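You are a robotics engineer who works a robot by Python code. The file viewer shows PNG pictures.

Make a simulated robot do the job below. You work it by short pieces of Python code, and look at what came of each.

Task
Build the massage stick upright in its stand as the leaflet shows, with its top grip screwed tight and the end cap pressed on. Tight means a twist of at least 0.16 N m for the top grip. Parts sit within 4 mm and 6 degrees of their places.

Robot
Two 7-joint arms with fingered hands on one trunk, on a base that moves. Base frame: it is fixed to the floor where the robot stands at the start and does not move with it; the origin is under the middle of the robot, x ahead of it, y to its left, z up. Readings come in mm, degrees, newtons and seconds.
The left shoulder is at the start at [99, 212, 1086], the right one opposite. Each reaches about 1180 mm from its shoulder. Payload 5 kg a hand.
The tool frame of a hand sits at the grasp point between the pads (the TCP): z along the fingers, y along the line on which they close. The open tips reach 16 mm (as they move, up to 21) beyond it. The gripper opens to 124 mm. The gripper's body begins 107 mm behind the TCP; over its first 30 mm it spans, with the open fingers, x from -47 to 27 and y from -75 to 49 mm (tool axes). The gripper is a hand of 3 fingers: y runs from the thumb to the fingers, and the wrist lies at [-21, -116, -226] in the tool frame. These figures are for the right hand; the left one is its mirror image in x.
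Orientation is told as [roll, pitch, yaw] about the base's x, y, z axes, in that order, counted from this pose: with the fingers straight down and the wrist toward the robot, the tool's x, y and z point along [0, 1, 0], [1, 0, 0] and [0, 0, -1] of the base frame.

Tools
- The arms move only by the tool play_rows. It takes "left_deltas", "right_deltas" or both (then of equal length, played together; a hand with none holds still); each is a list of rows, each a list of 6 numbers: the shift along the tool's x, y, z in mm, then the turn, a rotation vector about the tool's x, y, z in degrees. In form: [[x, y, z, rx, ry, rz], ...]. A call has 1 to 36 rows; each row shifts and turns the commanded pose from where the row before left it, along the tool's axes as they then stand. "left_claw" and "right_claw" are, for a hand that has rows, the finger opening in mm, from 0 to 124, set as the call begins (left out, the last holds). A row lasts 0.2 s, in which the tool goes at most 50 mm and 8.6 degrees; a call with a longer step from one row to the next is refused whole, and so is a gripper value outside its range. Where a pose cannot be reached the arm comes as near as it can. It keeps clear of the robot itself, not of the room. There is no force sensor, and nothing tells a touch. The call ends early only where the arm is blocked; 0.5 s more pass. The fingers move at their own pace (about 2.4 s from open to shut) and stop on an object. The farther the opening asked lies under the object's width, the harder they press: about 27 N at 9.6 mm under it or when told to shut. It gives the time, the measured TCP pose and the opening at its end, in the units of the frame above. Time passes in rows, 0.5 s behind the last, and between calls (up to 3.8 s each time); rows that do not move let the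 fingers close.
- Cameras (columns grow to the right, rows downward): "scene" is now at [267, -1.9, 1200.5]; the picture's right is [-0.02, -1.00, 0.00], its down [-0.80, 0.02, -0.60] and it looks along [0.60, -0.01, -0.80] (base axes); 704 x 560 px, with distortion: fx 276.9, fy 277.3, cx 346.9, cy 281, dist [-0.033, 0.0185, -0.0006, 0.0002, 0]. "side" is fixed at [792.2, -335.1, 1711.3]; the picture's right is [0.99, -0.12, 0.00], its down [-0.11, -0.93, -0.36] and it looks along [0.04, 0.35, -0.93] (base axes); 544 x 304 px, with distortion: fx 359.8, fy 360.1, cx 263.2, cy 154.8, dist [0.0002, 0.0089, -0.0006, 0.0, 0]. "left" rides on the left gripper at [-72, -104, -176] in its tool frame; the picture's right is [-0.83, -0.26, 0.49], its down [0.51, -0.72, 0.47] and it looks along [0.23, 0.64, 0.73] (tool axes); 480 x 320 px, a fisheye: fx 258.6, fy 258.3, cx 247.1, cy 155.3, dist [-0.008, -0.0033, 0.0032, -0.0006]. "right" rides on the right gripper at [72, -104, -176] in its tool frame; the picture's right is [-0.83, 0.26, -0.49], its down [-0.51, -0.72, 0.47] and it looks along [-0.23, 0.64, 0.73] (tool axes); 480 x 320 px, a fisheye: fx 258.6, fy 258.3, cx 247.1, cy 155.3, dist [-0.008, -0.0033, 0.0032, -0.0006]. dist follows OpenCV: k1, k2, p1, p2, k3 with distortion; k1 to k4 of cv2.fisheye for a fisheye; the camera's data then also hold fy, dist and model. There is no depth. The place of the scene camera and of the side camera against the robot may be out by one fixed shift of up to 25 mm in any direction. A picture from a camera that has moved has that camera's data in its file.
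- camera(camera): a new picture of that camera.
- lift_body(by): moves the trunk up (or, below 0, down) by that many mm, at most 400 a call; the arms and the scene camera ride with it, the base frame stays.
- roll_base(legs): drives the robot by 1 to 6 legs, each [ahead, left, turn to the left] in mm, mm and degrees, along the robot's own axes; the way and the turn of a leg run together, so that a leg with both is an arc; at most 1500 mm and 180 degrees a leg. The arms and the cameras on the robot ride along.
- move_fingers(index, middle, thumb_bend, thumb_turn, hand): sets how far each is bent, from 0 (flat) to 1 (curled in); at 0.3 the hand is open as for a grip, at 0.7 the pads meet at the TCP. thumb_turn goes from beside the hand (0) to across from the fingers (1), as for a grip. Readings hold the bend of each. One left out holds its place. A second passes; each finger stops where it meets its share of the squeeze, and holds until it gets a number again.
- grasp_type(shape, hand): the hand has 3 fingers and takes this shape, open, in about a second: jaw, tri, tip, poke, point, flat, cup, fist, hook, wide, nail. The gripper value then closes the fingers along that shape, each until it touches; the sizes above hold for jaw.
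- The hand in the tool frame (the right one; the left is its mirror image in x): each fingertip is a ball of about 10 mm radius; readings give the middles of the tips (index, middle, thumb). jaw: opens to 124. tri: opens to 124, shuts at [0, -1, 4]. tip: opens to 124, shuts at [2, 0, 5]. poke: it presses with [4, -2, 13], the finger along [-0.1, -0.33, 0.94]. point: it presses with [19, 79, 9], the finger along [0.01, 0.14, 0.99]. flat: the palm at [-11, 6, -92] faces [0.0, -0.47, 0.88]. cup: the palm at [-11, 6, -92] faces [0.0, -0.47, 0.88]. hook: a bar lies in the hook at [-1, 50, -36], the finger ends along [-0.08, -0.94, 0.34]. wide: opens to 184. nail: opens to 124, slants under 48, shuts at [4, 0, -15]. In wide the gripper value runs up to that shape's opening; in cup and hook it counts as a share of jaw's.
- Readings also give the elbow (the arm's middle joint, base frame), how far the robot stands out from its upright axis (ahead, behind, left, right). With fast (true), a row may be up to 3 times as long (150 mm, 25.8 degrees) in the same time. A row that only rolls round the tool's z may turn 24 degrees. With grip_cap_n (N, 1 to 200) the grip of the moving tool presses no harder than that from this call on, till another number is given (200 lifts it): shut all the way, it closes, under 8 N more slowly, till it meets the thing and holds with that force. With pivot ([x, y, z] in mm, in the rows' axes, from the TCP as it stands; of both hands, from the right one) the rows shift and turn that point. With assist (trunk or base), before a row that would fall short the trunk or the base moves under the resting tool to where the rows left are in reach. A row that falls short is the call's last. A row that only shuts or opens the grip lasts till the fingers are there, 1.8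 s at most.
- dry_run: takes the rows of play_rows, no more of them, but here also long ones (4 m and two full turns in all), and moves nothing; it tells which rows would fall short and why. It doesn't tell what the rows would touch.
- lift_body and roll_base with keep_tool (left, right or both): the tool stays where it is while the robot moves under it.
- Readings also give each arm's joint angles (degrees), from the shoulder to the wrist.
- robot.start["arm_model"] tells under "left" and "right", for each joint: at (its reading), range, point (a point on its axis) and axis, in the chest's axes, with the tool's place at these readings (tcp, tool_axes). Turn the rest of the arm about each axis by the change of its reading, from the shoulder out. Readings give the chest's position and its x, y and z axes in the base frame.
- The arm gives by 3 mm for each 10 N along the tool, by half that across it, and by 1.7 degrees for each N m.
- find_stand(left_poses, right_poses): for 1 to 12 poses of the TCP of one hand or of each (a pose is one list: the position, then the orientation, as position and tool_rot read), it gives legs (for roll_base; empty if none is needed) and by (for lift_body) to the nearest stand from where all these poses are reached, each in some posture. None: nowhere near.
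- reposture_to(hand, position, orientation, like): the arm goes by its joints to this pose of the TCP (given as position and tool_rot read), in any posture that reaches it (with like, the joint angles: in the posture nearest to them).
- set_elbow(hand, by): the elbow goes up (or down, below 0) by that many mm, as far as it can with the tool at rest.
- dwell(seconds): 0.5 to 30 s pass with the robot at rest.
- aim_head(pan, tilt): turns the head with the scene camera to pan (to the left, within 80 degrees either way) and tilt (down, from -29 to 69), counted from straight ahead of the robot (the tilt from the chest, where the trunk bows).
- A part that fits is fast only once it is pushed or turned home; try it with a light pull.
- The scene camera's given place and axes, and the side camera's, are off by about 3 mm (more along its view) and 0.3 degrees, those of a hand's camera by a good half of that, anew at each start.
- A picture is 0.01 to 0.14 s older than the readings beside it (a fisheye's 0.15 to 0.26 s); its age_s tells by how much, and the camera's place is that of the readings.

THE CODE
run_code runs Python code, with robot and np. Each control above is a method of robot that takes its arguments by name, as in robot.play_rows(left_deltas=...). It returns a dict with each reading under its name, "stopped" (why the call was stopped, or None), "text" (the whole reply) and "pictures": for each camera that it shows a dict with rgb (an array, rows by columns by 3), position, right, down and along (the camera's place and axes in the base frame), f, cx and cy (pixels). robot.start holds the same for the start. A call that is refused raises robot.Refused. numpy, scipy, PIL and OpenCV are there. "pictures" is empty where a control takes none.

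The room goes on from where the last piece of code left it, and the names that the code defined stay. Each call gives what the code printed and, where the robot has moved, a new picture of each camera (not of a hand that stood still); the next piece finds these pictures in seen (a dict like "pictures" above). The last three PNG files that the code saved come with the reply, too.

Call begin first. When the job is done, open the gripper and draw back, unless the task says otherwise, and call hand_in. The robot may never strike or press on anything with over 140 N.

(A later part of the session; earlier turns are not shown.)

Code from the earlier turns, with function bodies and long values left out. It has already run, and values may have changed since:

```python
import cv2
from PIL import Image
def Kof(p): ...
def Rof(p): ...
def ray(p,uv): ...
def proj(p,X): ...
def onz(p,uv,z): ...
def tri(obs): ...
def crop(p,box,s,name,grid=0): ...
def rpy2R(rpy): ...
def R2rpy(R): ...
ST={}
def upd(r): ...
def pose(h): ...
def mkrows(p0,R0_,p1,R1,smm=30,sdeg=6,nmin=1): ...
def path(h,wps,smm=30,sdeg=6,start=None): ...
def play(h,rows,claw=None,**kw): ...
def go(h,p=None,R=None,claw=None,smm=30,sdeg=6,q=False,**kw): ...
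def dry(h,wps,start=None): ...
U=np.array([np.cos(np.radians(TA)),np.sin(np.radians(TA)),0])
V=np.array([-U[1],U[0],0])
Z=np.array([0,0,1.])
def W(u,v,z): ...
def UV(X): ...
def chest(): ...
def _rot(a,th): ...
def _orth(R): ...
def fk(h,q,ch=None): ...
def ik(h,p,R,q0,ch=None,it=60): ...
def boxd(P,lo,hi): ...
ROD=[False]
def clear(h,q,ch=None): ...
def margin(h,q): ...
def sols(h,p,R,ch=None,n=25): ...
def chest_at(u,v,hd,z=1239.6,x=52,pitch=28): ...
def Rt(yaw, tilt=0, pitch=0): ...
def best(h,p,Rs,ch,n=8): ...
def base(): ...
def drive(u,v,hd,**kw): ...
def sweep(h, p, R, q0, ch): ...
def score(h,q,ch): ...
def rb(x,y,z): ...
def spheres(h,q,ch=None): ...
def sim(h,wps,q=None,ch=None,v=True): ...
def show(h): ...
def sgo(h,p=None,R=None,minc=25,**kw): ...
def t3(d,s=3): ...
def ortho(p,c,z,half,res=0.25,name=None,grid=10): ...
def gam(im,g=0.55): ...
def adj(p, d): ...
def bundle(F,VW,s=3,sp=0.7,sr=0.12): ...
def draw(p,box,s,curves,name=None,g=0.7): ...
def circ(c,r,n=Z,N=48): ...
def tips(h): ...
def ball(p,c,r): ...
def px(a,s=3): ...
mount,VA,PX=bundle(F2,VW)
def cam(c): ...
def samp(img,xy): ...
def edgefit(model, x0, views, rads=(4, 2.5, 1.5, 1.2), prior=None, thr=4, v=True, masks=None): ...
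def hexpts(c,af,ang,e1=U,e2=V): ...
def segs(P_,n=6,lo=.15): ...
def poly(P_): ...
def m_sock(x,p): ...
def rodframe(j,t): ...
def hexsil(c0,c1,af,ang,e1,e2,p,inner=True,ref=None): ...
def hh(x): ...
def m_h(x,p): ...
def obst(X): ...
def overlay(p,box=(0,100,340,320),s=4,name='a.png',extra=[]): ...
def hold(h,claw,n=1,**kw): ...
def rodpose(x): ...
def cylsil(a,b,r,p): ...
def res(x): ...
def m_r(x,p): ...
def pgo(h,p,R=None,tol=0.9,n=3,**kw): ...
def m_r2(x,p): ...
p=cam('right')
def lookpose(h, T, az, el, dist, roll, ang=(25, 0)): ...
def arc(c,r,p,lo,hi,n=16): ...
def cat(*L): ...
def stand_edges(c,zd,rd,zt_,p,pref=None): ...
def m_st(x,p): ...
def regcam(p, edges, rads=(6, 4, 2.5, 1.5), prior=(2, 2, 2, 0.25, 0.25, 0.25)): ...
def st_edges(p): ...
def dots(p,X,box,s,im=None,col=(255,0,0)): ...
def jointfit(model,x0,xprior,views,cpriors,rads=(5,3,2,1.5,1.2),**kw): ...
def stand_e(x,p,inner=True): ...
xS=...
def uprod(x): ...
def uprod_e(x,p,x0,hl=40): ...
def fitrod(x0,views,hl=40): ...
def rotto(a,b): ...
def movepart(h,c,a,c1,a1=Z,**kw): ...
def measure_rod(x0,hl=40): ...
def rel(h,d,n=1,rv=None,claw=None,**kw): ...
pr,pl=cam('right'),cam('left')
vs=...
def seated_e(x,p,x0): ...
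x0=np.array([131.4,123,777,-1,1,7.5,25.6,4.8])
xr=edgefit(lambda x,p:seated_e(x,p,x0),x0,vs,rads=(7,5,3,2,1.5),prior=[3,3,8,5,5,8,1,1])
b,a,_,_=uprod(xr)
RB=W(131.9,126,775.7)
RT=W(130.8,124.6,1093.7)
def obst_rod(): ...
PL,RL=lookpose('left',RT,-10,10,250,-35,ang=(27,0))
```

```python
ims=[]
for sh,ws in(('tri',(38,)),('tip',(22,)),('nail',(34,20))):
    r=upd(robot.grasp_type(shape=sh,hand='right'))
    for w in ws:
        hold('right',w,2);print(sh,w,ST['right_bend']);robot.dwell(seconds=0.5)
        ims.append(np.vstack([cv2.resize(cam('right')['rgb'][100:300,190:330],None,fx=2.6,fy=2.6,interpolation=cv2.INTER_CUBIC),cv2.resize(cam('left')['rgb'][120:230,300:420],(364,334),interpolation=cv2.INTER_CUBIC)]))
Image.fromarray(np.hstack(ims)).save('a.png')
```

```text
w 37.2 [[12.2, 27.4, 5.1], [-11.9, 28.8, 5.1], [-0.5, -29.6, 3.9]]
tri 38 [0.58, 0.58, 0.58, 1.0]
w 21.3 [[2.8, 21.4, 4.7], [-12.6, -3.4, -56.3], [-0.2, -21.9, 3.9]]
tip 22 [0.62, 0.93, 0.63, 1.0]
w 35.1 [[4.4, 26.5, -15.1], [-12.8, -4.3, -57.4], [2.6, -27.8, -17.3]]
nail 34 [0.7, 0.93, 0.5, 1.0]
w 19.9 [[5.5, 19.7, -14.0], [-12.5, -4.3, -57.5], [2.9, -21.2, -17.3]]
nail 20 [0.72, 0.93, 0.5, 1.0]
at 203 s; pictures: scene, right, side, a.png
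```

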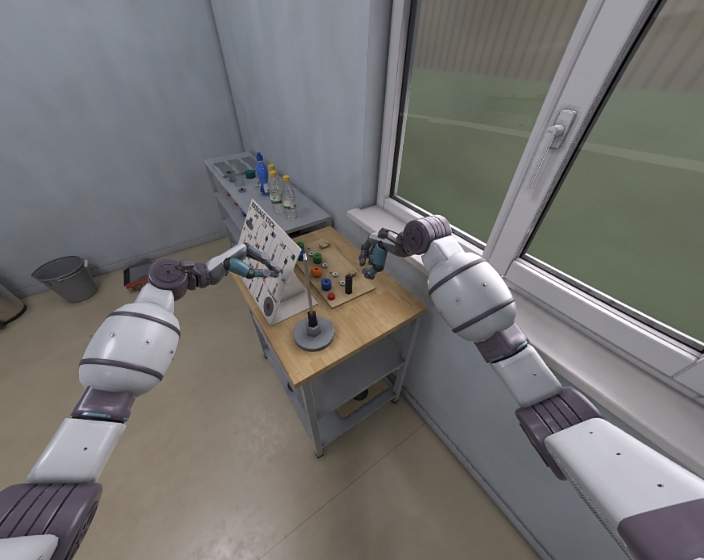

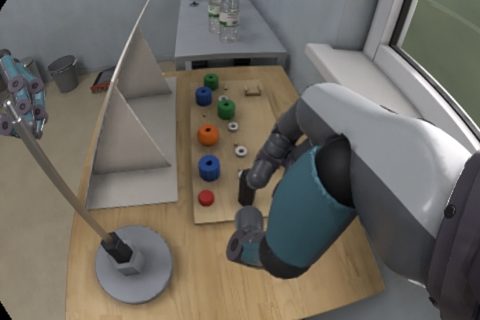

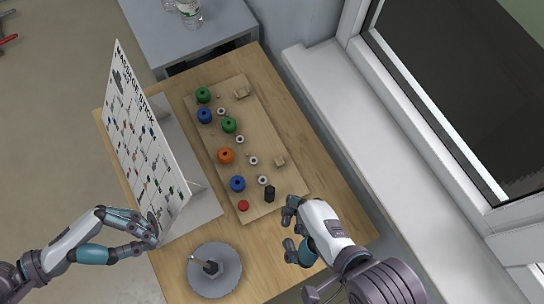

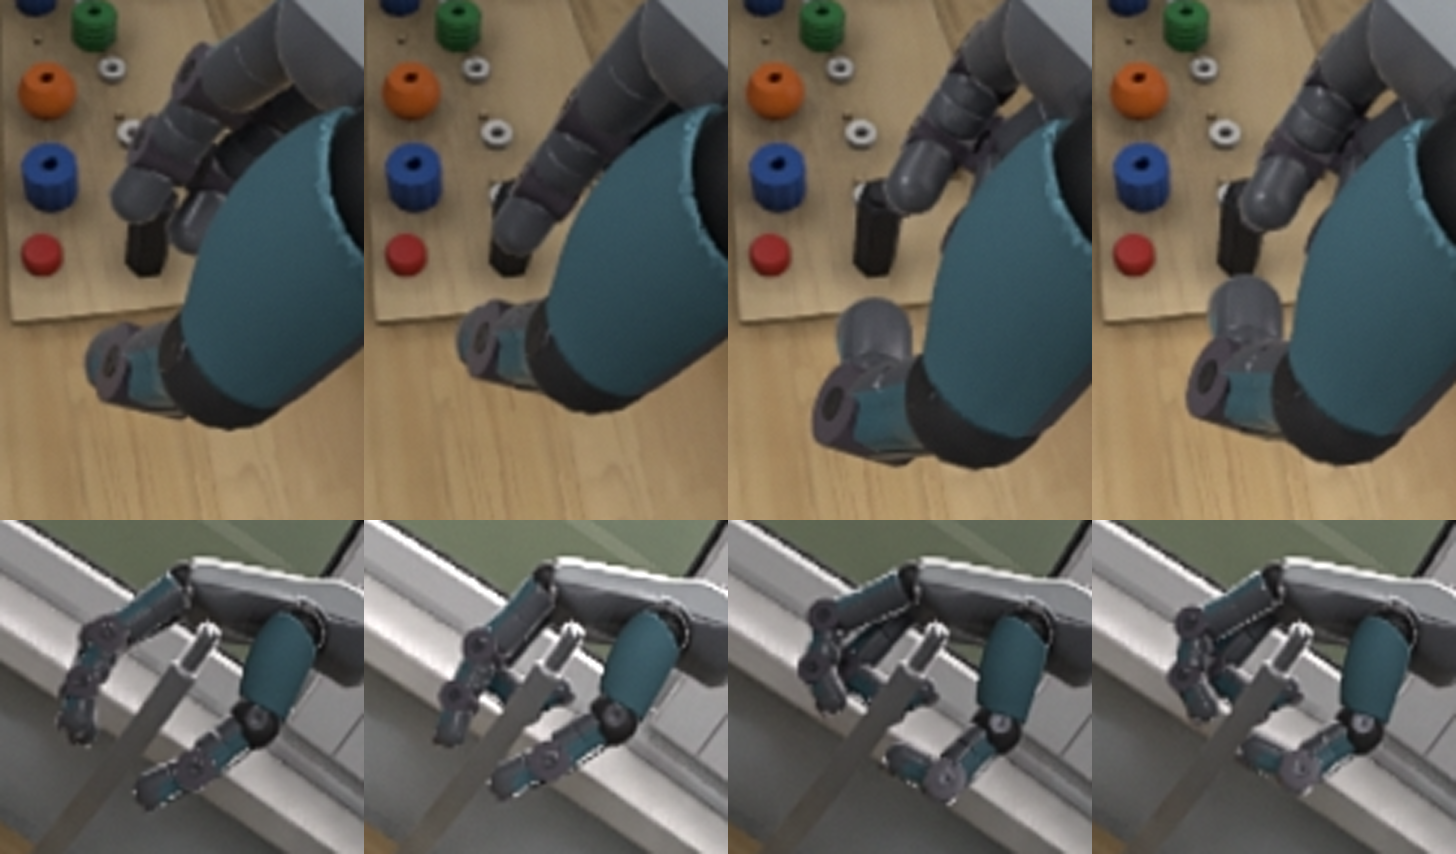

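```python
r=upd(robot.grasp_type(shape='tri',hand='right'))
qr=ST['right_joint angles'];ql=ST['left_joint angles']
PL,RL=lookpose('left',RT,-10,10,275,-35,ang=(27,0))
for b in [(-125,-400,85),(-110,-350,85),(-130,-340,80),(-80,-360,92)]:
    ch=chest_at(*b,1370,-3,10);print(b)
    q,ok=ik('left',PL,RL,ql,ch);print('  left',ok,q)
    q0=ik('right',W(300,200,980),Rt(85,27),qr,ch)[0]
    ROD[0]=1100
    for k in('b1','o','g2','b2','g1'):
        print('  ',k,end=' ');sim('right',[(PX[k]+Z*80,Rt(80,27)),(PX[k]-Z*12,None)],q0,ch)
    ROD[0]=0
    for y in(90,105):
        print('   top',y,end=' ');q1=sim('right',[(W(250,150,1130),Rt(y,27)),(RT+Z*35,None)],q0,ch)[2]
        print('   bot',y,end=' ');sim('right',[(RB+Z*110,None)],q1,ch)
ROD[0]=1100
```

```text
(-125, -400, 85)
  left True [ 19.3  33.2 -10.4 107.6  90.1 -52.3   9.6]
   b1 sim ok True worst (-4, 'grip', 'hand') margin 39 [ 36.6  15.7 -27.3  79.   28.2 -52.2  35.9] [ 279.3 -317.   965.2]
   o sim ok True worst (45, 'grip', 'hand') margin 32 [ 47.    9.2 -28.8  60.8  29.9 -47.   31.5] [ 263.5 -226.3 1006.3]
   g2 sim ok True worst (70, 'grip', 'fore') margin 25 [ 63.3   1.5 -26.3  27.1  41.  -36.   13.7] [ 248.1 -116.  1106.6]
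   b2 sim ok False worst (26, 'rod', 'fore') margin 11 [ 73.3   1.5 -89.1  20.9  90.8 -21.7  27.2] [ 241.   -84.6 1151.6]
   g1 sim ok False worst (33, 'rod', 'fore') margin 10 [ 74.    0.9 -97.8  19.7  96.3 -16.8  30.8] [ 237.1  -82.6 1152.1]
   top 90 sim ok True worst (82, 'sill', 'upper') margin 16 [ 43.1  22.4 -27.5 127.6  37.4 -95.   54.9] [ 342.2 -309.2 1008.1]
   bot 90 sim ok True worst (109, 'sill', 'upper') margin 17 [ 24.1  25.1 -32.6 115.4  26.4 -66.8  46.2] [ 298.9 -438.2  945.7]
   top 105 sim ok True worst (78, 'sill', 'upper') margin 21 [ 45.2  24.8 -26.7 122.6  51.1 -90.1  41.9] [ 363.  -309.8 1024.4]
   bot 105 sim ok True worst (95, 'sill', 'upper') margin 22 [ 27.1  26.  -31.4 110.8  42.  -65.9  27.9] [ 315.1 -422.2  956.7]
(-110, -350, 85)
  left True [ 12.9  35.   -9.1 114.8  88.7 -49.9  11.9]
   b1 sim ok True worst (-4, 'grip', 'hand') margin 35 [ 30.7  18.6 -26.7  88.1  26.6 -54.2  38.7] [ 295.7 -317.3  949.1]
   o sim ok True worst (45, 'grip', 'hand') margin 36 [ 40.5  12.7 -28.6  72.6  27.6 -50.6  35.5] [ 284.2 -229.4  977.2]
   g2 sim ok True worst (70, 'grip', 'fore') margin 31 [ 52.5   7.6 -28.   49.9  34.4 -43.6  25.2] [ 282.2 -139.9 1036.9]
   b2 sim ok True worst (43, 'rod', 'fore') margin 23 [ 60.2  -0.2 -29.2  34.2  33.4 -37.5  24.3] [ 241.5  -72.9 1084.2]
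   g1 sim ok False worst (-8, 'rod', 'fore') margin 2 [ 72.6  -8.4 -75.6   4.  103.1 -25.2  -0.6] [ 179.6   -6.2 1159.2]
   top 90 sim ok True worst (60, 'sill', 'upper') margin 9 [ 39.9  24.6 -27.1 135.   37.7 -97.3  58.1] [ 362.6 -288.2  999.8]
   bot 90 sim ok True worst (87, 'sill', 'upper') margin 10 [ 19.1  28.2 -32.7 122.1  24.4 -67.   48.8] [ 317.8 -433.4  945.9]
   top 105 sim ok True worst (56, 'sill', 'upper') margin 14 [ 41.8  27.4 -26.  130.2  51.6 -91.5  45.5] [ 385.4 -291.7 1016.6]
   bot 105 sim ok True worst (72, 'sill', 'upper') margin 14 [ 22.1  29.2 -31.2 117.8  40.4 -65.7  30.7] [ 334.5 -417.9  955.6]
(-130, -340, 80)
  left True [  8.2  36.9  -5.9 117.9  86.9 -45.9  14.6]
   b1 sim ok True worst (-4, 'grip', 'hand') margin 38 [ 33.3  16.3 -29.   85.2  29.  -53.9  34.5] [ 270.1 -315.3  952.6]
   o sim ok True worst (45, 'grip', 'hand') margin 33 [ 42.8   9.7 -30.7  69.1  29.8 -49.9  31.3] [ 260.4 -226.4  984.4]
   g2 sim ok True worst (70, 'grip', 'fore') margin 27 [ 55.5   3.6 -29.6  44.1  37.3 -42.2  19.7] [ 258.6 -131.6 1053.4]
   b2 sim ok True worst (28, 'rod', 'fore') margin 18 [ 64.3  -5.5 -29.6  24.6  38.3 -34.5  16.3] [ 215.3  -58.1 1114.9]
   g1 sim ok False worst (9, 'rod', 'fore') margin 17 [ 70.9  -4.1 -83.6  19.8  94.2 -23.3  15.5] [ 216.4  -43.6 1139. ]
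   top 90 sim ok True worst (83, 'sill', 'upper') margin 11 [ 41.3  22.8 -28.6 132.9  39.6 -96.3  54.8] [ 339.1 -301.9 1000.4]
   bot 90 sim ok True worst (110, 'leaf', 'hand') margin 12 [ 21.2  26.5 -34.1 120.2  27.4 -67.   44.3] [ 285.9 -440.3  943.6]
   top 105 sim ok True worst (79, 'sill', 'upper') margin 16 [ 43.5  25.1 -27.7 127.9  53.3 -91.3  42. ] [ 360.1 -303.4 1016.8]
   bot 105 sim ok True worst (97, 'sill', 'upper') margin 17 [ 24.4  27.2 -32.9 115.7  43.1 -66.7  26.3] [ 303.  -423.2  953.3]
(-80, -360, 92)
  left True [ 18.8  32.1 -13.3 110.8  90.9 -55.1   8.5]
   b1 sim ok True worst (-4, 'grip', 'hand') margin 31 [ 26.6  21.8 -23.2  92.5  23.3 -54.8  44.7] [ 333.2 -317.7  945.1]
   o sim ok True worst (44, 'sill', 'upper') margin 31 [ 36.7  16.7 -25.4  77.9  24.4 -51.7  41.5] [ 319.4 -231.3  967.7]
   g2 sim ok True worst (42, 'sill', 'upper') margin 32 [ 48.   13.  -25.3  57.8  30.6 -45.5  32.4] [ 317.  -148.2 1016.3]
   b2 sim ok True worst (44, 'sill', 'upper') margin 29 [ 55.1   6.1 -27.3  44.7  28.3 -41.   32.9] [ 277.2  -85.1 1052.3]
   g1 sim ok False worst (43, 'sill', 'upper') margin 14 [ 72.    2.9 -71.1  16.8  77.4 -23.7  25. ] [ 258.1   -6.1 1152.1]
   top 90 sim ok True worst (27, 'sill', 'upper') margin 6 [ 37.8  27.2 -25.1 138.2  34.9 -99.1  62.9] [ 395.2 -264.4  999.3]
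   bot 90 sim ok True worst (54, 'sill', 'upper') margin 6 [ 15.9  30.4 -30.7 124.9  19.9 -67.4  55.5] [ 363.6 -419.   950.2]
   top 105 sim ok True worst (22, 'wall', 'upper') margin 10 [ 39.2  30.7 -23.5 133.8  49.  -91.9  50.7] [ 421.2 -271.  1017.1]
   bot 105 sim ok True worst (38, 'sill', 'upper') margin 11 [ 18.4  31.8 -28.7 121.   36.3 -64.6  37.2] [ 379.9 -406.2  960. ]
at 204 s; pictures: scene, right, side
```

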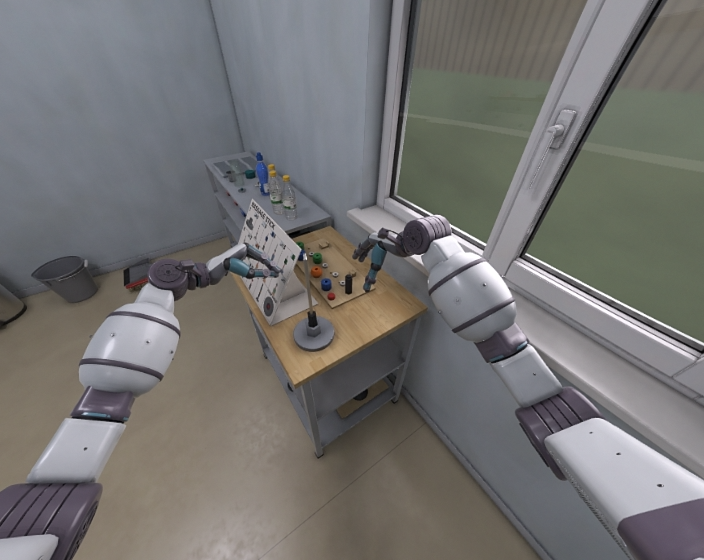

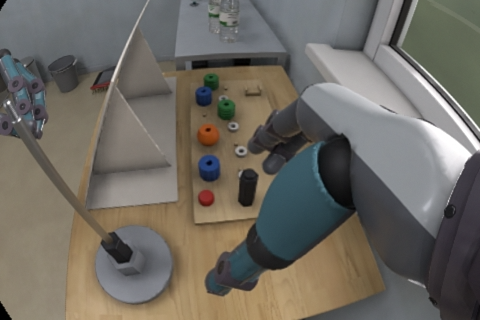

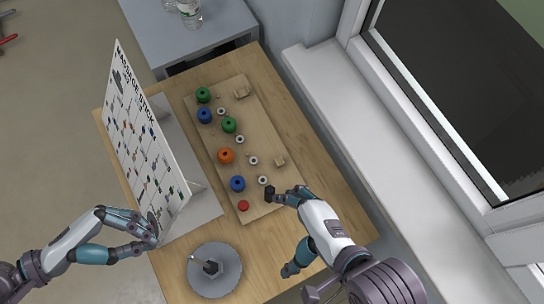

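```python
sgo('left',PL-U*20,RL,smm=15,sdeg=3)
sgo('right',W(260,330,960),Rt(85,27),smm=20,sdeg=3,claw=56)
r=drive(-95,-310,87,keep_tool='left');show('left');show('right')
sim('right',[(PX['b2']+Z*90,Rt(80,27)),(PX['b2']-Z*12,None)])
```

```text
left UV [  19.7  192.  1014.4] [-61.3 -11.7  71.1] w 0.3 j [ 36.  27. -14.  85.  93. -58.   1.] elb [-467. -135.  995.] (183, 'rod', 'hand') t 207.1
right UV [260.6 328.9 960.8] [27.2 -0.2 85.1] w 56.2 j [ 65.   7. -27.  49.  39. -56.  21.] elb [ 224. -259. 1118.] (85, 'rod', 'fore') t 210.4
base [ -88.6 -307.9] 86.7 t 216.7
left UV [  19.6  192.  1014.5] [-61.1 -11.7  71.3] w 0.3 j [  6.  36.  -6. 120.  90. -50.  11.] elb [-525.  -81.  975.] (181, 'rod', 'hand') t 216.7
right UV [338.2 560.5 959.2] [27.  -0.3 86.5] w 56.2 j [ 65.   7. -27.  49.  39. -56.  22.] elb [ 312.  -32. 1118.] (93, 'wall', 'fore') t 216.7
sim ok True worst (56, 'leaf', 'cam') margin 28 [ 51.3   5.5 -29.3  52.8  27.9 -44.2  32.9] [ 274.6  -87.9 1028. ]
at 217 s; pictures: scene, right, left, side
```

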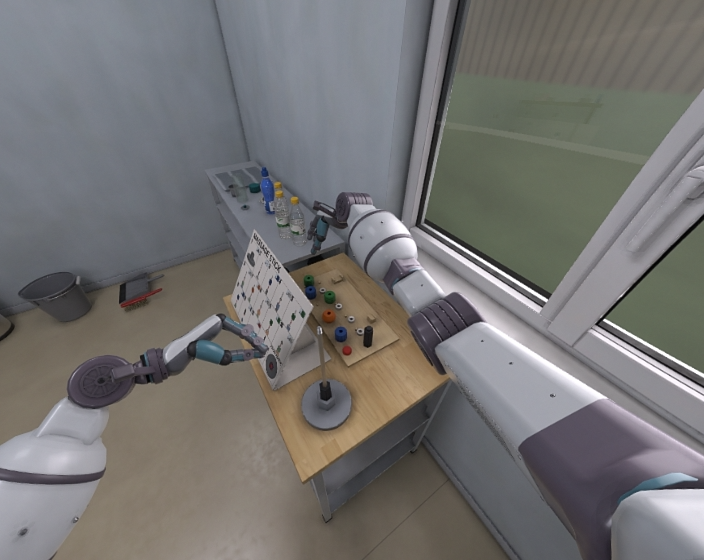

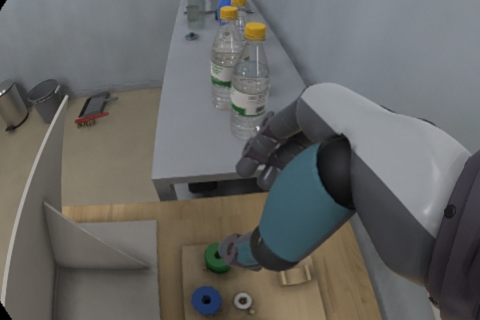

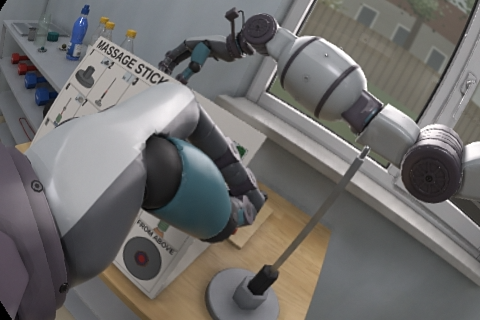

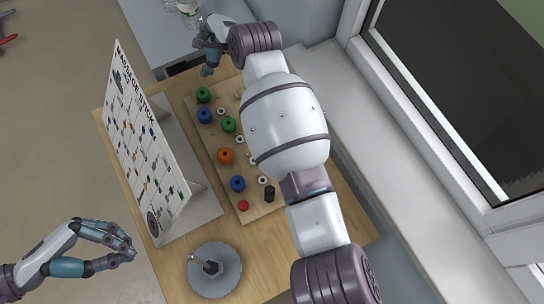

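```python
Rk=Rt(125,27)
sim('right',[(PX['b2']+Z*90,Rk),(PX['b2']-Z*12,None)])
sgo('right',PX['b2']+Z*100,Rk,smm=12,sdeg=2.5,claw=48)
sgo('right',PX['b2']+Z*45+Rk[:,0]*0-np.cross(Z,Rk[:,1])*25,Rk,smm=10)
robot.dwell(seconds=0.5);p=cam('right')
overlay(p,(100,100,340,320),5);
```

```text
sim ok False worst (49, 'sill', 'fore') margin 4 [ 73.2  -1.7 -34.7   6.4  80.9 -56.7 -47.5] [ 259.4   30.5 1177.6]
right UV [285.1 510.  905.9] [ 27.3  -0.1 125.1] w 47.0 j [ 72.   2. -23.  25.  64. -67. -33.] elb [ 291.   14. 1169.] (60, 'wall', 'fore') t 220.3
Traceback (most recent call last):
  File "code58", line 5, in <module>
    sgo('right',PX['b2']+Z*45+Rk[:,0]*0-np.cross(Z,Rk[:,1])*25,Rk,smm=10)
    ~~~^^^^^^^^^^^^^^^^^^^^^^^^^^^^^^^^^^^^^^^^^^^^^^^^^^^^^^^^^^^^^^^^^^
  File "code15", line 25, in sgo
    if not ok or w[0]<minc: raise RuntimeError(f'unsafe {ok} {w} {q}')
                            ^^^^^^^^^^^^^^^^^^^^^^^^^^^^^^^^^^^^^^^^^^
RuntimeError: unsafe False (53, 'wall', 'fore') [ 76.7  -0.4 -28.7   7.   74.2 -60.7 -45.1]
at 220 s; pictures: scene, right, side
```

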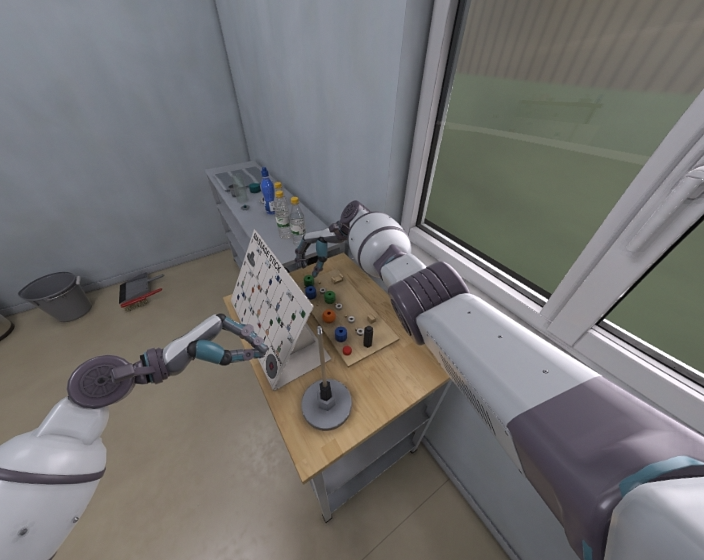

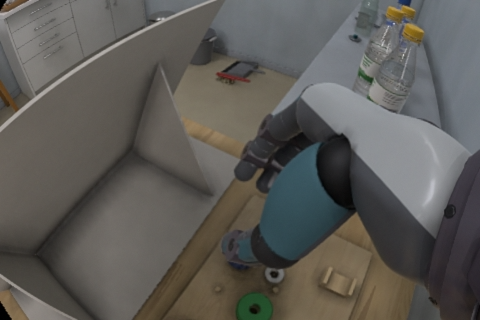

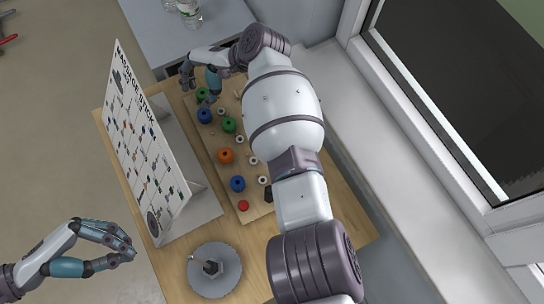

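```python
r=upd(robot.lift_body(by=-60,keep_tool='both'));show('left');show('right')
Rk=Rt(120,27)
def xh_(R): return np.cross(Z,R[:,1])   # horizontal +x of the right hand
sim('right',[(PX['b2']+Z*45,Rk),(PX['b2']-Z*12,None)])
sgo('right',PX['b2']+Z*50-xh_(Rk)*35,Rk,smm=10,sdeg=2)
robot.dwell(seconds=0.5);p=cam('right')
overlay(p,(100,100,340,320),5);
```

```text
left UV [  19.4  193.2 1015.4] [-61.1 -11.7  71.3] w 0.3 j [ 15.  39.  -2. 129.  88. -51.  20.] elb [-537.  -50.  928.] (181, 'rod', 'hand') t 221.9
right UV [286.2 510.4 906. ] [ 27.    0.1 124.9] w 46.9 j [ 75.   8. -25.  51.  61. -75. -17.] elb [ 333.   -5. 1052.] (61, 'wall', 'fore') t 221.9
sim ok True worst (32, 'sill', 'fore') margin 29 [ 70.4   5.8 -24.4  43.4  60.1 -64.3 -21.3] [ 314.5  -12.5 1020.4]
right UV [320.9 518.9 854.9] [ 27.   -0.3 120.5] w 46.9 j [ 75.   8. -24.  44.  61. -69. -20.] elb [ 334.   -1. 1046.] (34, 'wall', 'fore') t 223.8
at 224 s; pictures: scene, right, side, a.png
```

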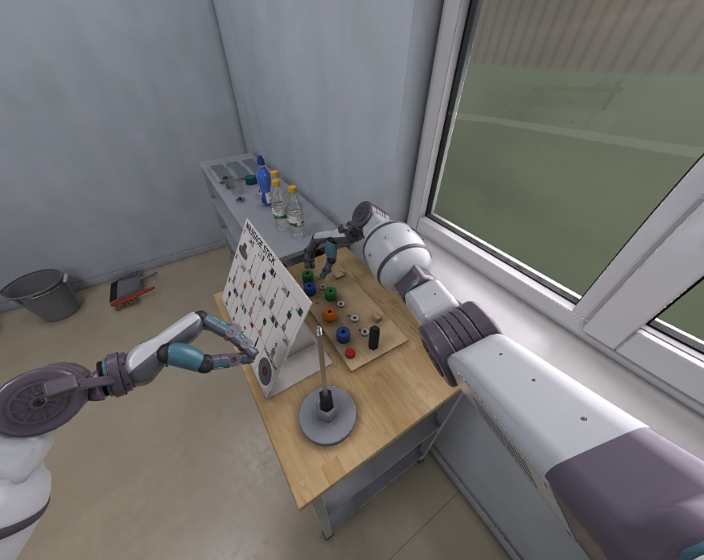

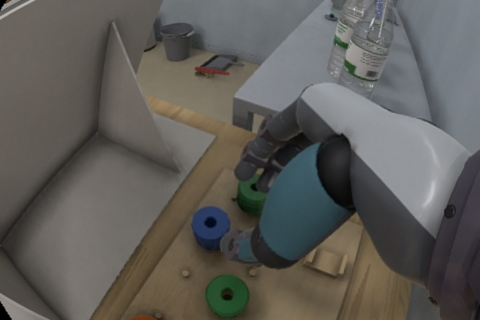

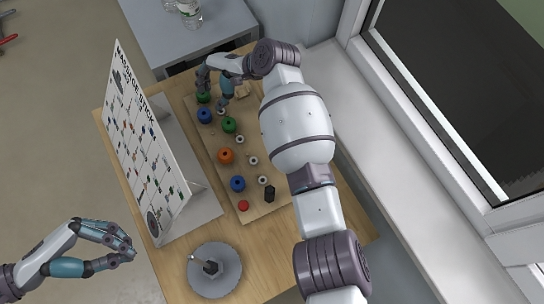

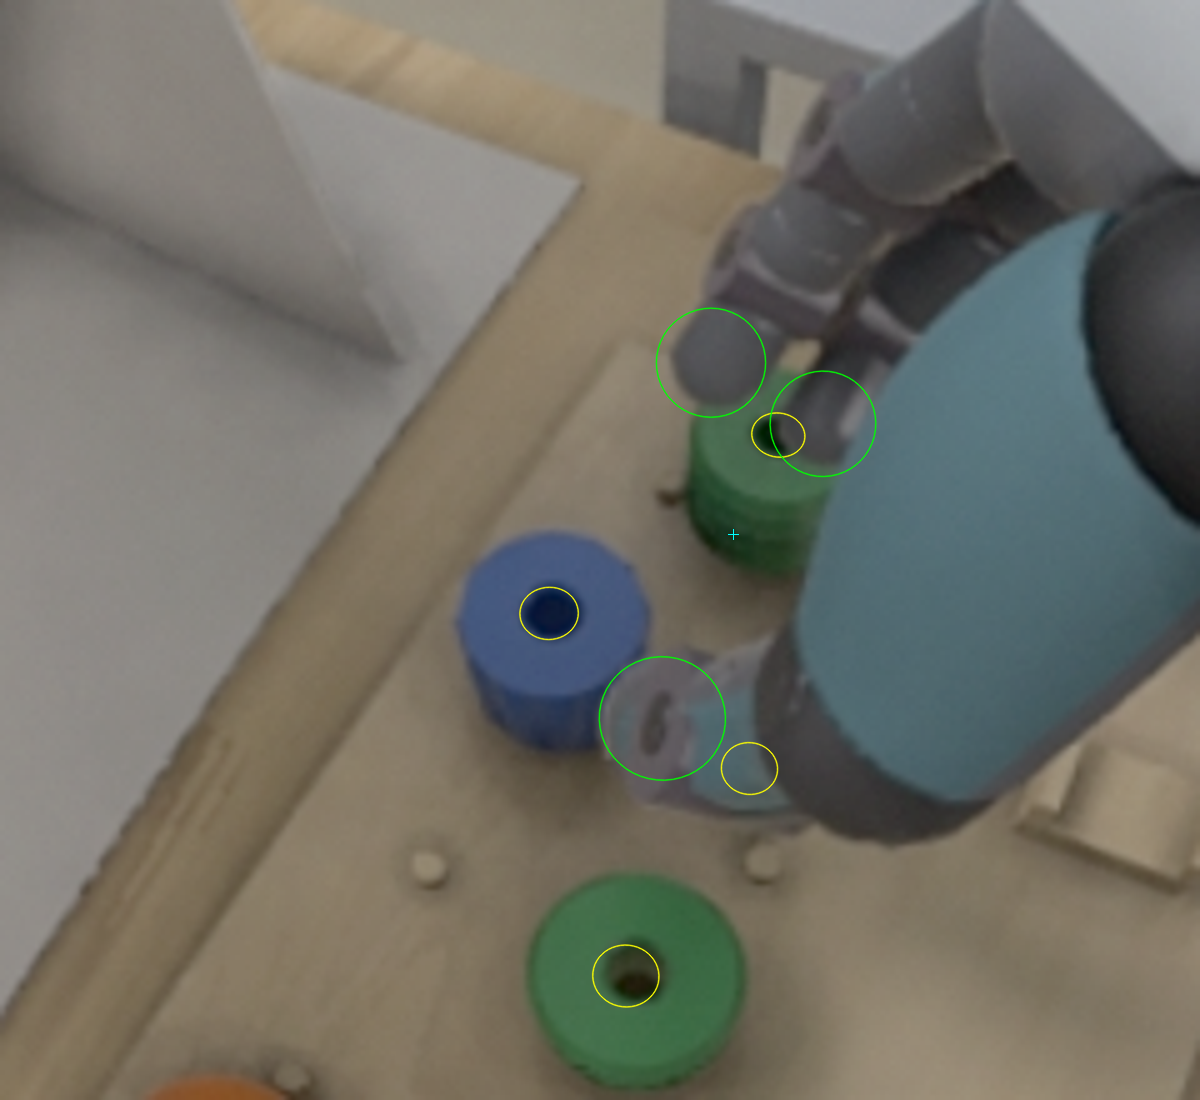

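```python
def fit_top(p,c,r_out,r_in,lo=0,hi=360,v=True):
    c=UV(c)
    def m(x,p):
        cc=W(x[0],x[1],c[2]);L_=[arc(cc,x[2],p,lo,hi,36)]
        if r_in: L_.append(arc(cc,x[3],p,0,350,24))
        return cat(*L_)
    x=edgefit(m,[c[0],c[1],r_out,r_in],[p],rads=(3,2,1.5),prior=[5,5,1.5,1],v=v);return W(x[0],x[1],c[2])
PX['b2']=fit_top(p,PX['b2'],19,5.7,100,360);fit_top(p,PX['g2'],19,5.7,90,270)
def grasp_pose(c,z,R,tipmid=(0,1.3,4.7)):
    return np.r_[c[:2],z]-R@np.array(tipmid)
Pg=grasp_pose(PX['b2'],791,Rk)
sgo('right',Pg+Z*42,Rk,smm=8,sdeg=2)
sgo('right',Pg+Z*15,Rk,smm=6,sdeg=2)
pgo('right',Pg,Rk,smm=5,tol=1.3,n=1)
pa_=cam('right')
hold('right',0,2,grip_cap_n=14)
robot.dwell(seconds=0.5);p=cam('right');show('right')
Image.fromarray(np.hstack([overlay(pa_,(170,120,320,290),4.5),overlay(p,(170,120,320,290),4.5)])).save('a.png')
```

```text
fit [286.59, 512.09, 19.08, 6.06] med res px 0.1 n [60]
fit [334.87, 452.9, 19.92, 5.8] med res px 0.12 n [60]
right UV [286.9 511.4 837.1] [ 27.3   0.1 119.9] w 46.9 j [ 71.   7. -24.  50.  59. -68. -16.] elb [ 327.  -16. 1019.] (54, 'sill', 'fore') t 225.7
right UV [290.6 507.4 811.6] [ 26.6  -0.2 119.8] w 47.2 j [ 71.   7. -24.  47.  59. -66. -19.] elb [ 321.  -20. 1015.] (39, 'sill', 'fore') t 227.2
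right UV [285.1 510.9 790. ] [ 27.1   0.4 120.5] w 48.1 j [ 72.   5. -24.  42.  60. -65. -22.] elb [ 315.   -9. 1024.] (31, 'sill', 'fore') t 229.1
w 37.6 [[12.1, 25.0, 5.4], [-10.7, 32.4, 4.2], [0.2, -31.6, 4.2]]
right UV [288.4 513.7 791.4] [ 27.3   1.5 120.4] w 37.6 j [ 73.   5. -24.  40.  60. -65. -22.] elb [ 314.   -2. 1030.] (30, 'sill', 'fore') t 230.3
at 231 s; pictures: scene, right, side, a.png
```

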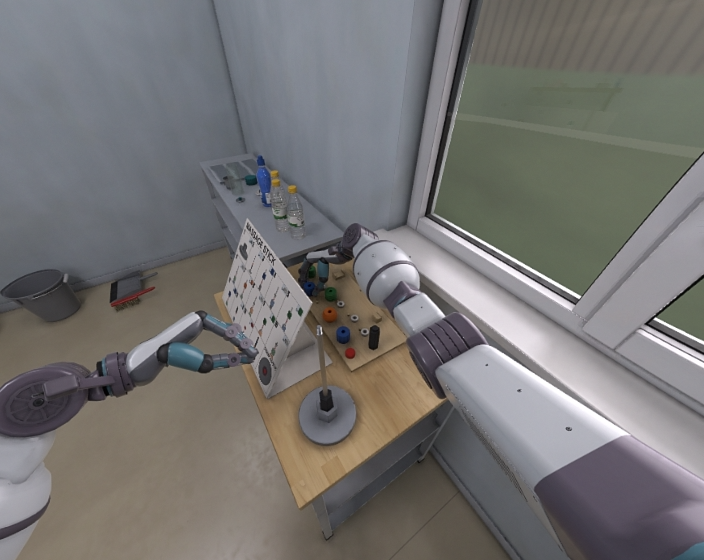

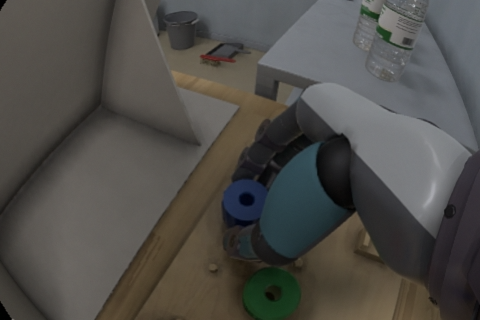

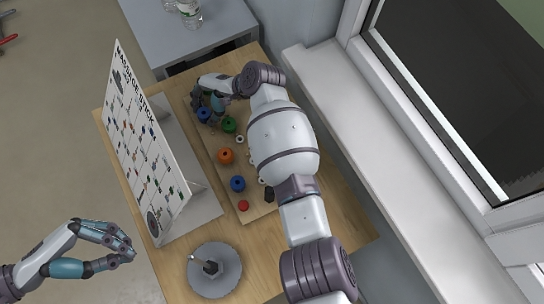

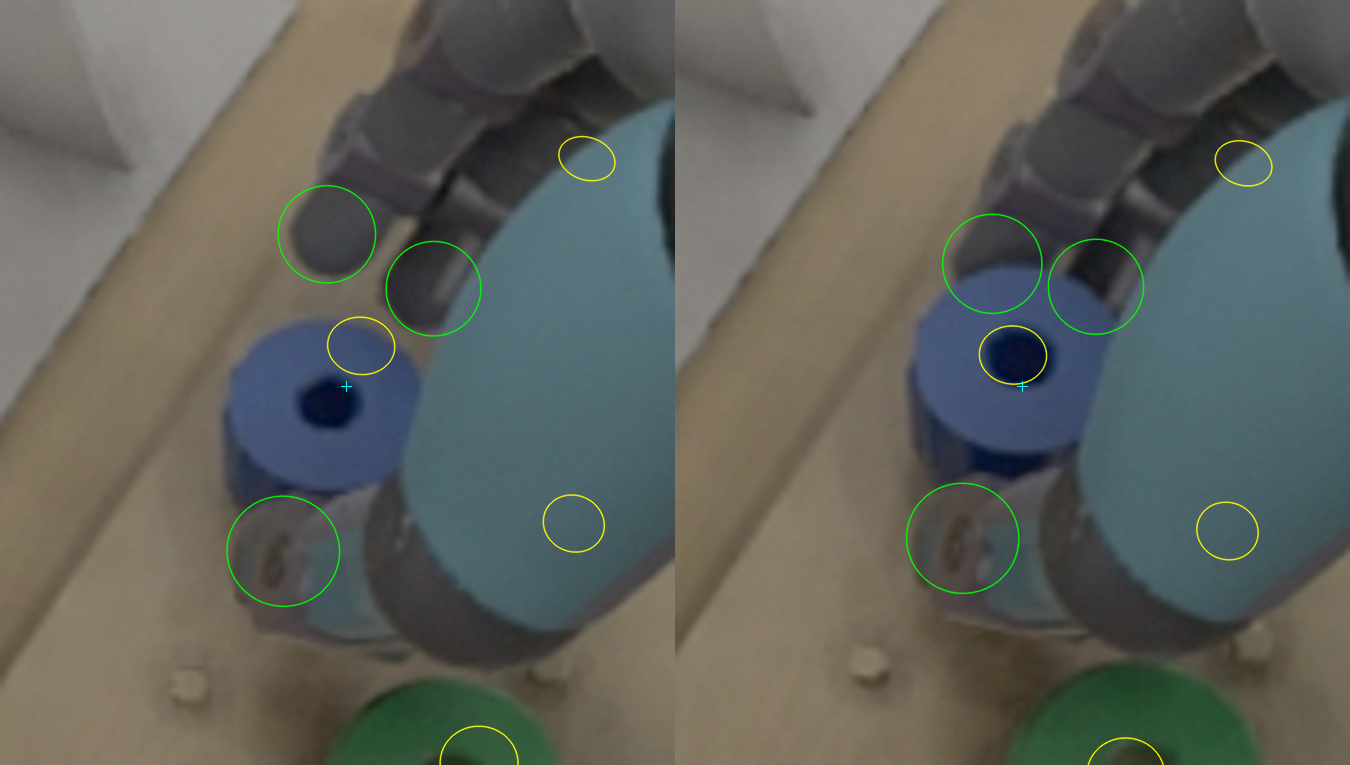

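```python
crop(seen['scene'],(285,240,365,320),11,'b.png');crop(seen['side'],(175,60,265,140),11,'c.png')
print(ST['right_bend'])
```

```text
[0.6, 0.56, 0.58, 1.0]
at 231 s; pictures: b.png, c.png
```

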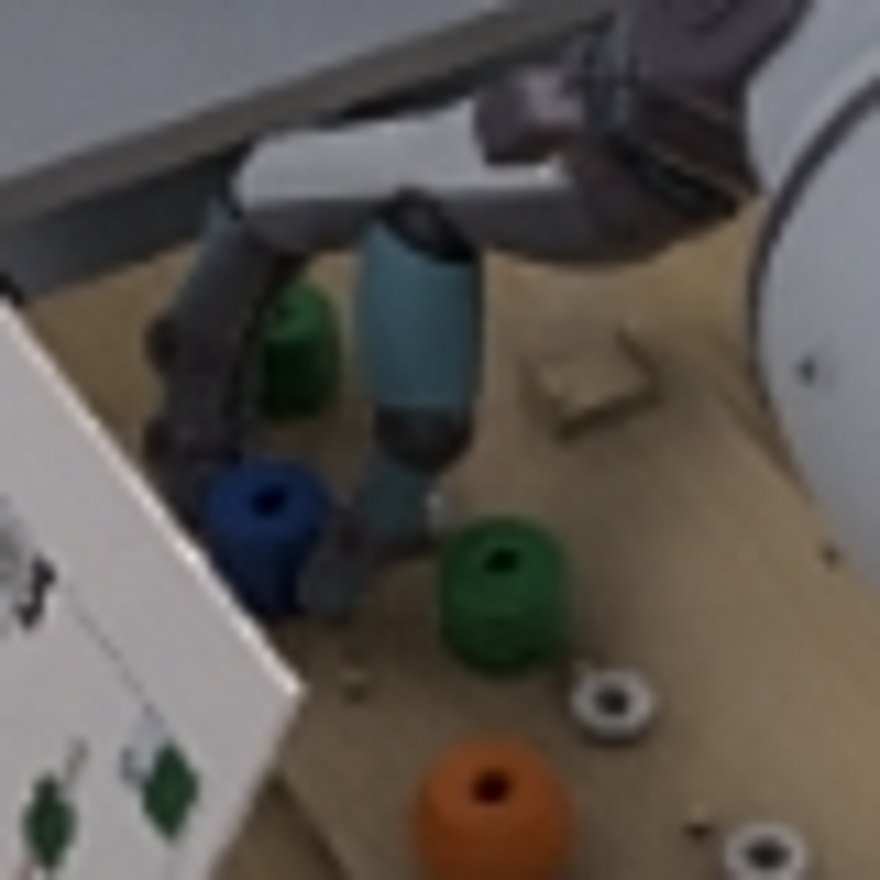

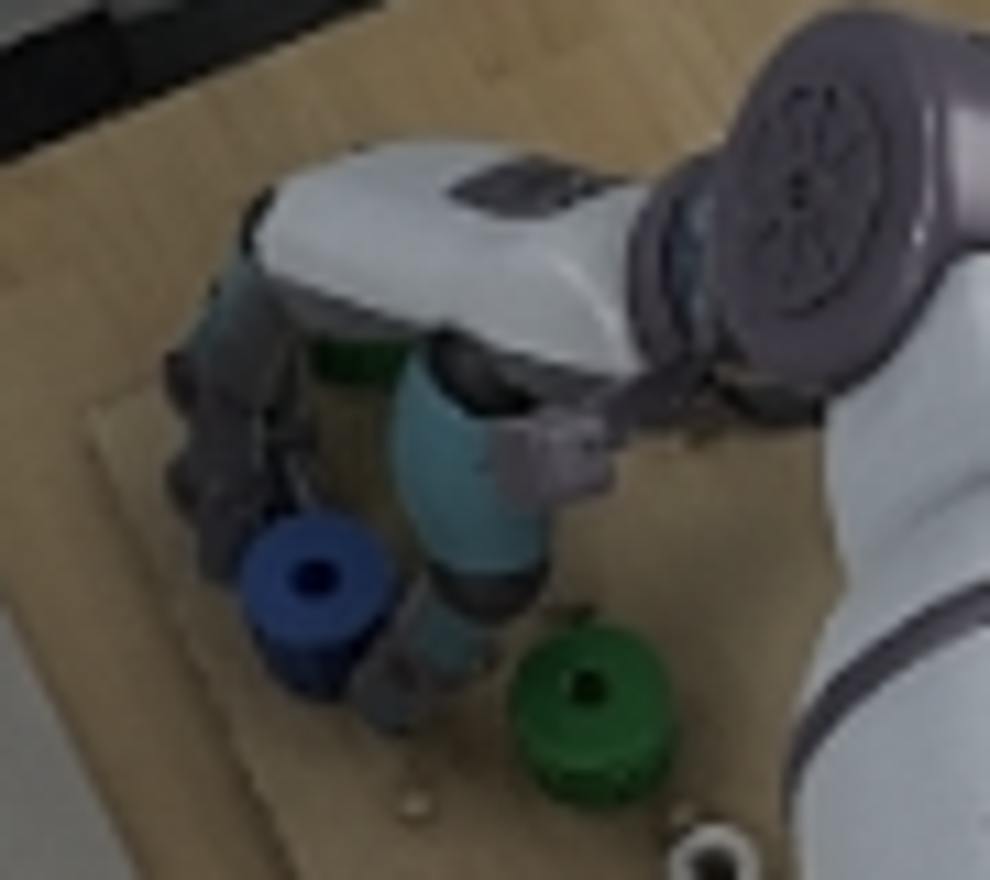

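```python
rel('right',Z*12-V*2,4);robot.dwell(seconds=0.5);print(ST['right_fingertips'])
p=cam('right');overlay(p,(170,120,340,300),5);
crop(cam('scene'),(285,240,365,320),11,'b.png')
```

```text
right UV [288.2 508.8 793.2] [ 27.5   2.6 120.4] w 33.9 j [ 72.   6. -25.  42.  59. -67. -20.] elb [ 317.   -4. 1026.] (31, 'sill', 'fore') t 232.1
[[11.2, 24.3, 4.8], [-11.7, 25.4, 4.8], [0.3, -28.0, 3.1]]
at 233 s; pictures: scene, right, side, a.png, b.png
```

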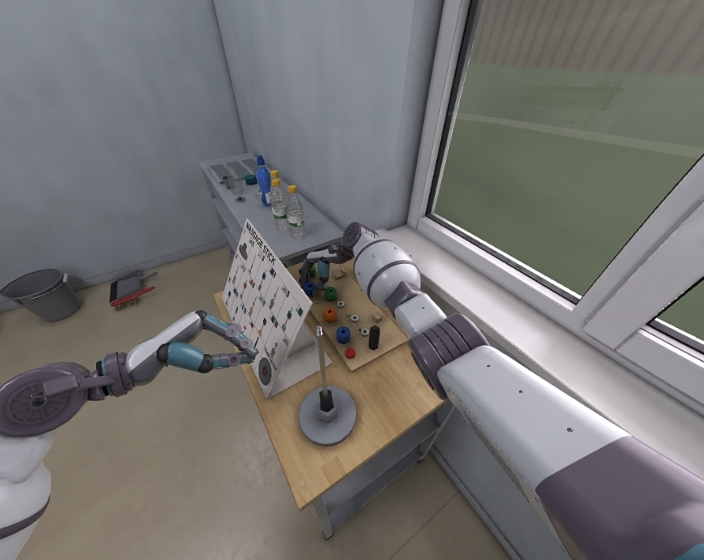

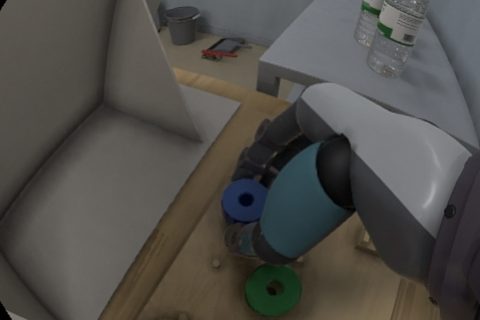

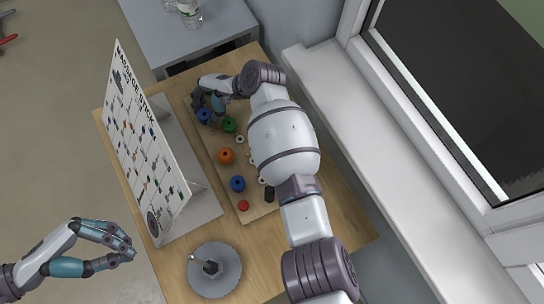

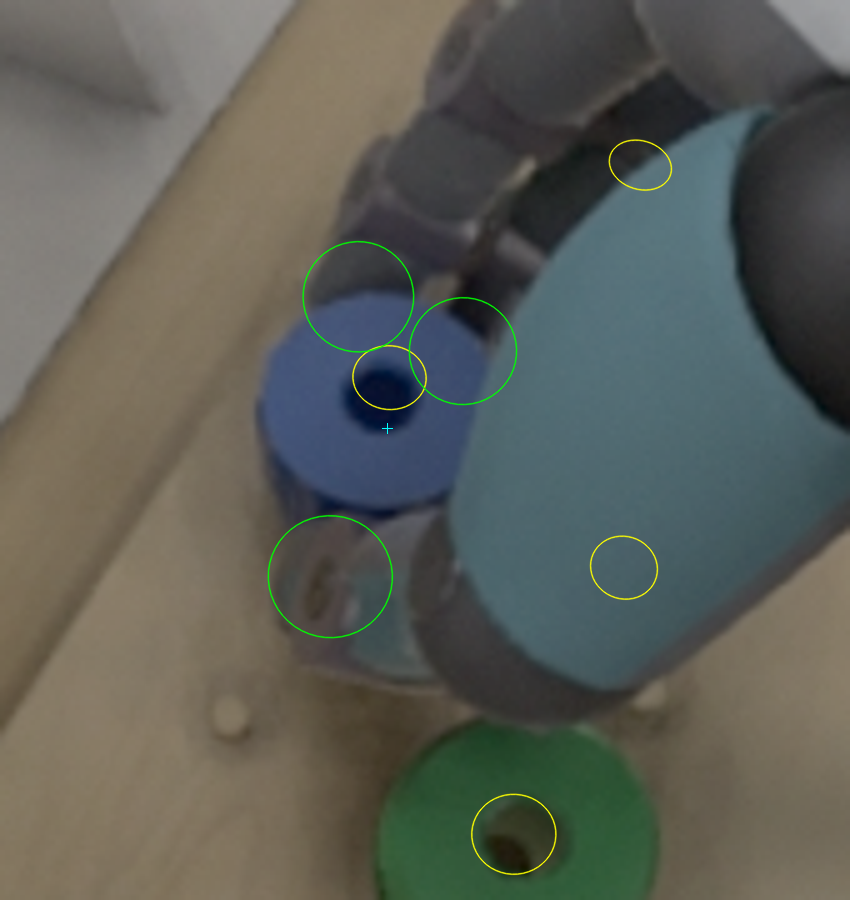

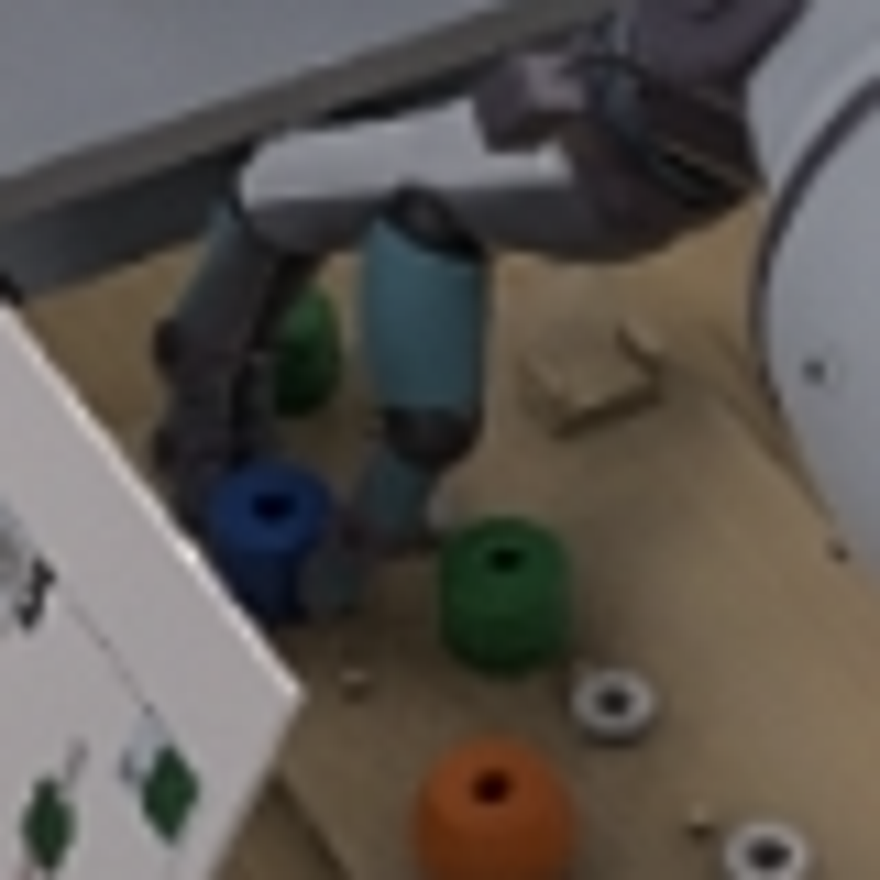

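```python
rel('right',Z*20-V*3,5)
rel('right',Z*70,7)
robot.dwell(seconds=0.5);print(ST['right_fingertips'])
pa_=cam('right')
sgo('right',W(330,440,920),Rt(90,27),smm=10,sdeg=2);robot.dwell(seconds=0.5)
p=cam('right');overlay(p,(100,60,340,300),5);
crop(cam('scene'),(285,240,365,320),11,'b.png')
```

```text
right UV [287.3 505.  812.3] [ 27.6   2.9 120.4] w 31.8 j [ 72.   6. -25.  46.  59. -69. -17.] elb [ 322.   -9. 1024.] (41, 'sill', 'fore') t 234.1
right UV [287.5 502.8 884.7] [ 27.6   2.9 120.4] w 31.8 j [ 73.   8. -24.  54.  58. -74. -11.] elb [ 334.  -11. 1029.] (67, 'wall', 'fore') t 236.0
[[11.2, 24.3, 4.8], [-12.1, 25.8, 4.7], [0.4, -29.2, 3.7]]
right UV [331.7 441.8 917.8] [27.   0.3 90. ] w 32.1 j [ 58.  16. -22.  86.  38. -72.  28.] elb [ 360. -120.  951.] (69, 'sill', 'fore') t 240.0
at 241 s; pictures: scene, right, side, a.png, b.png
```

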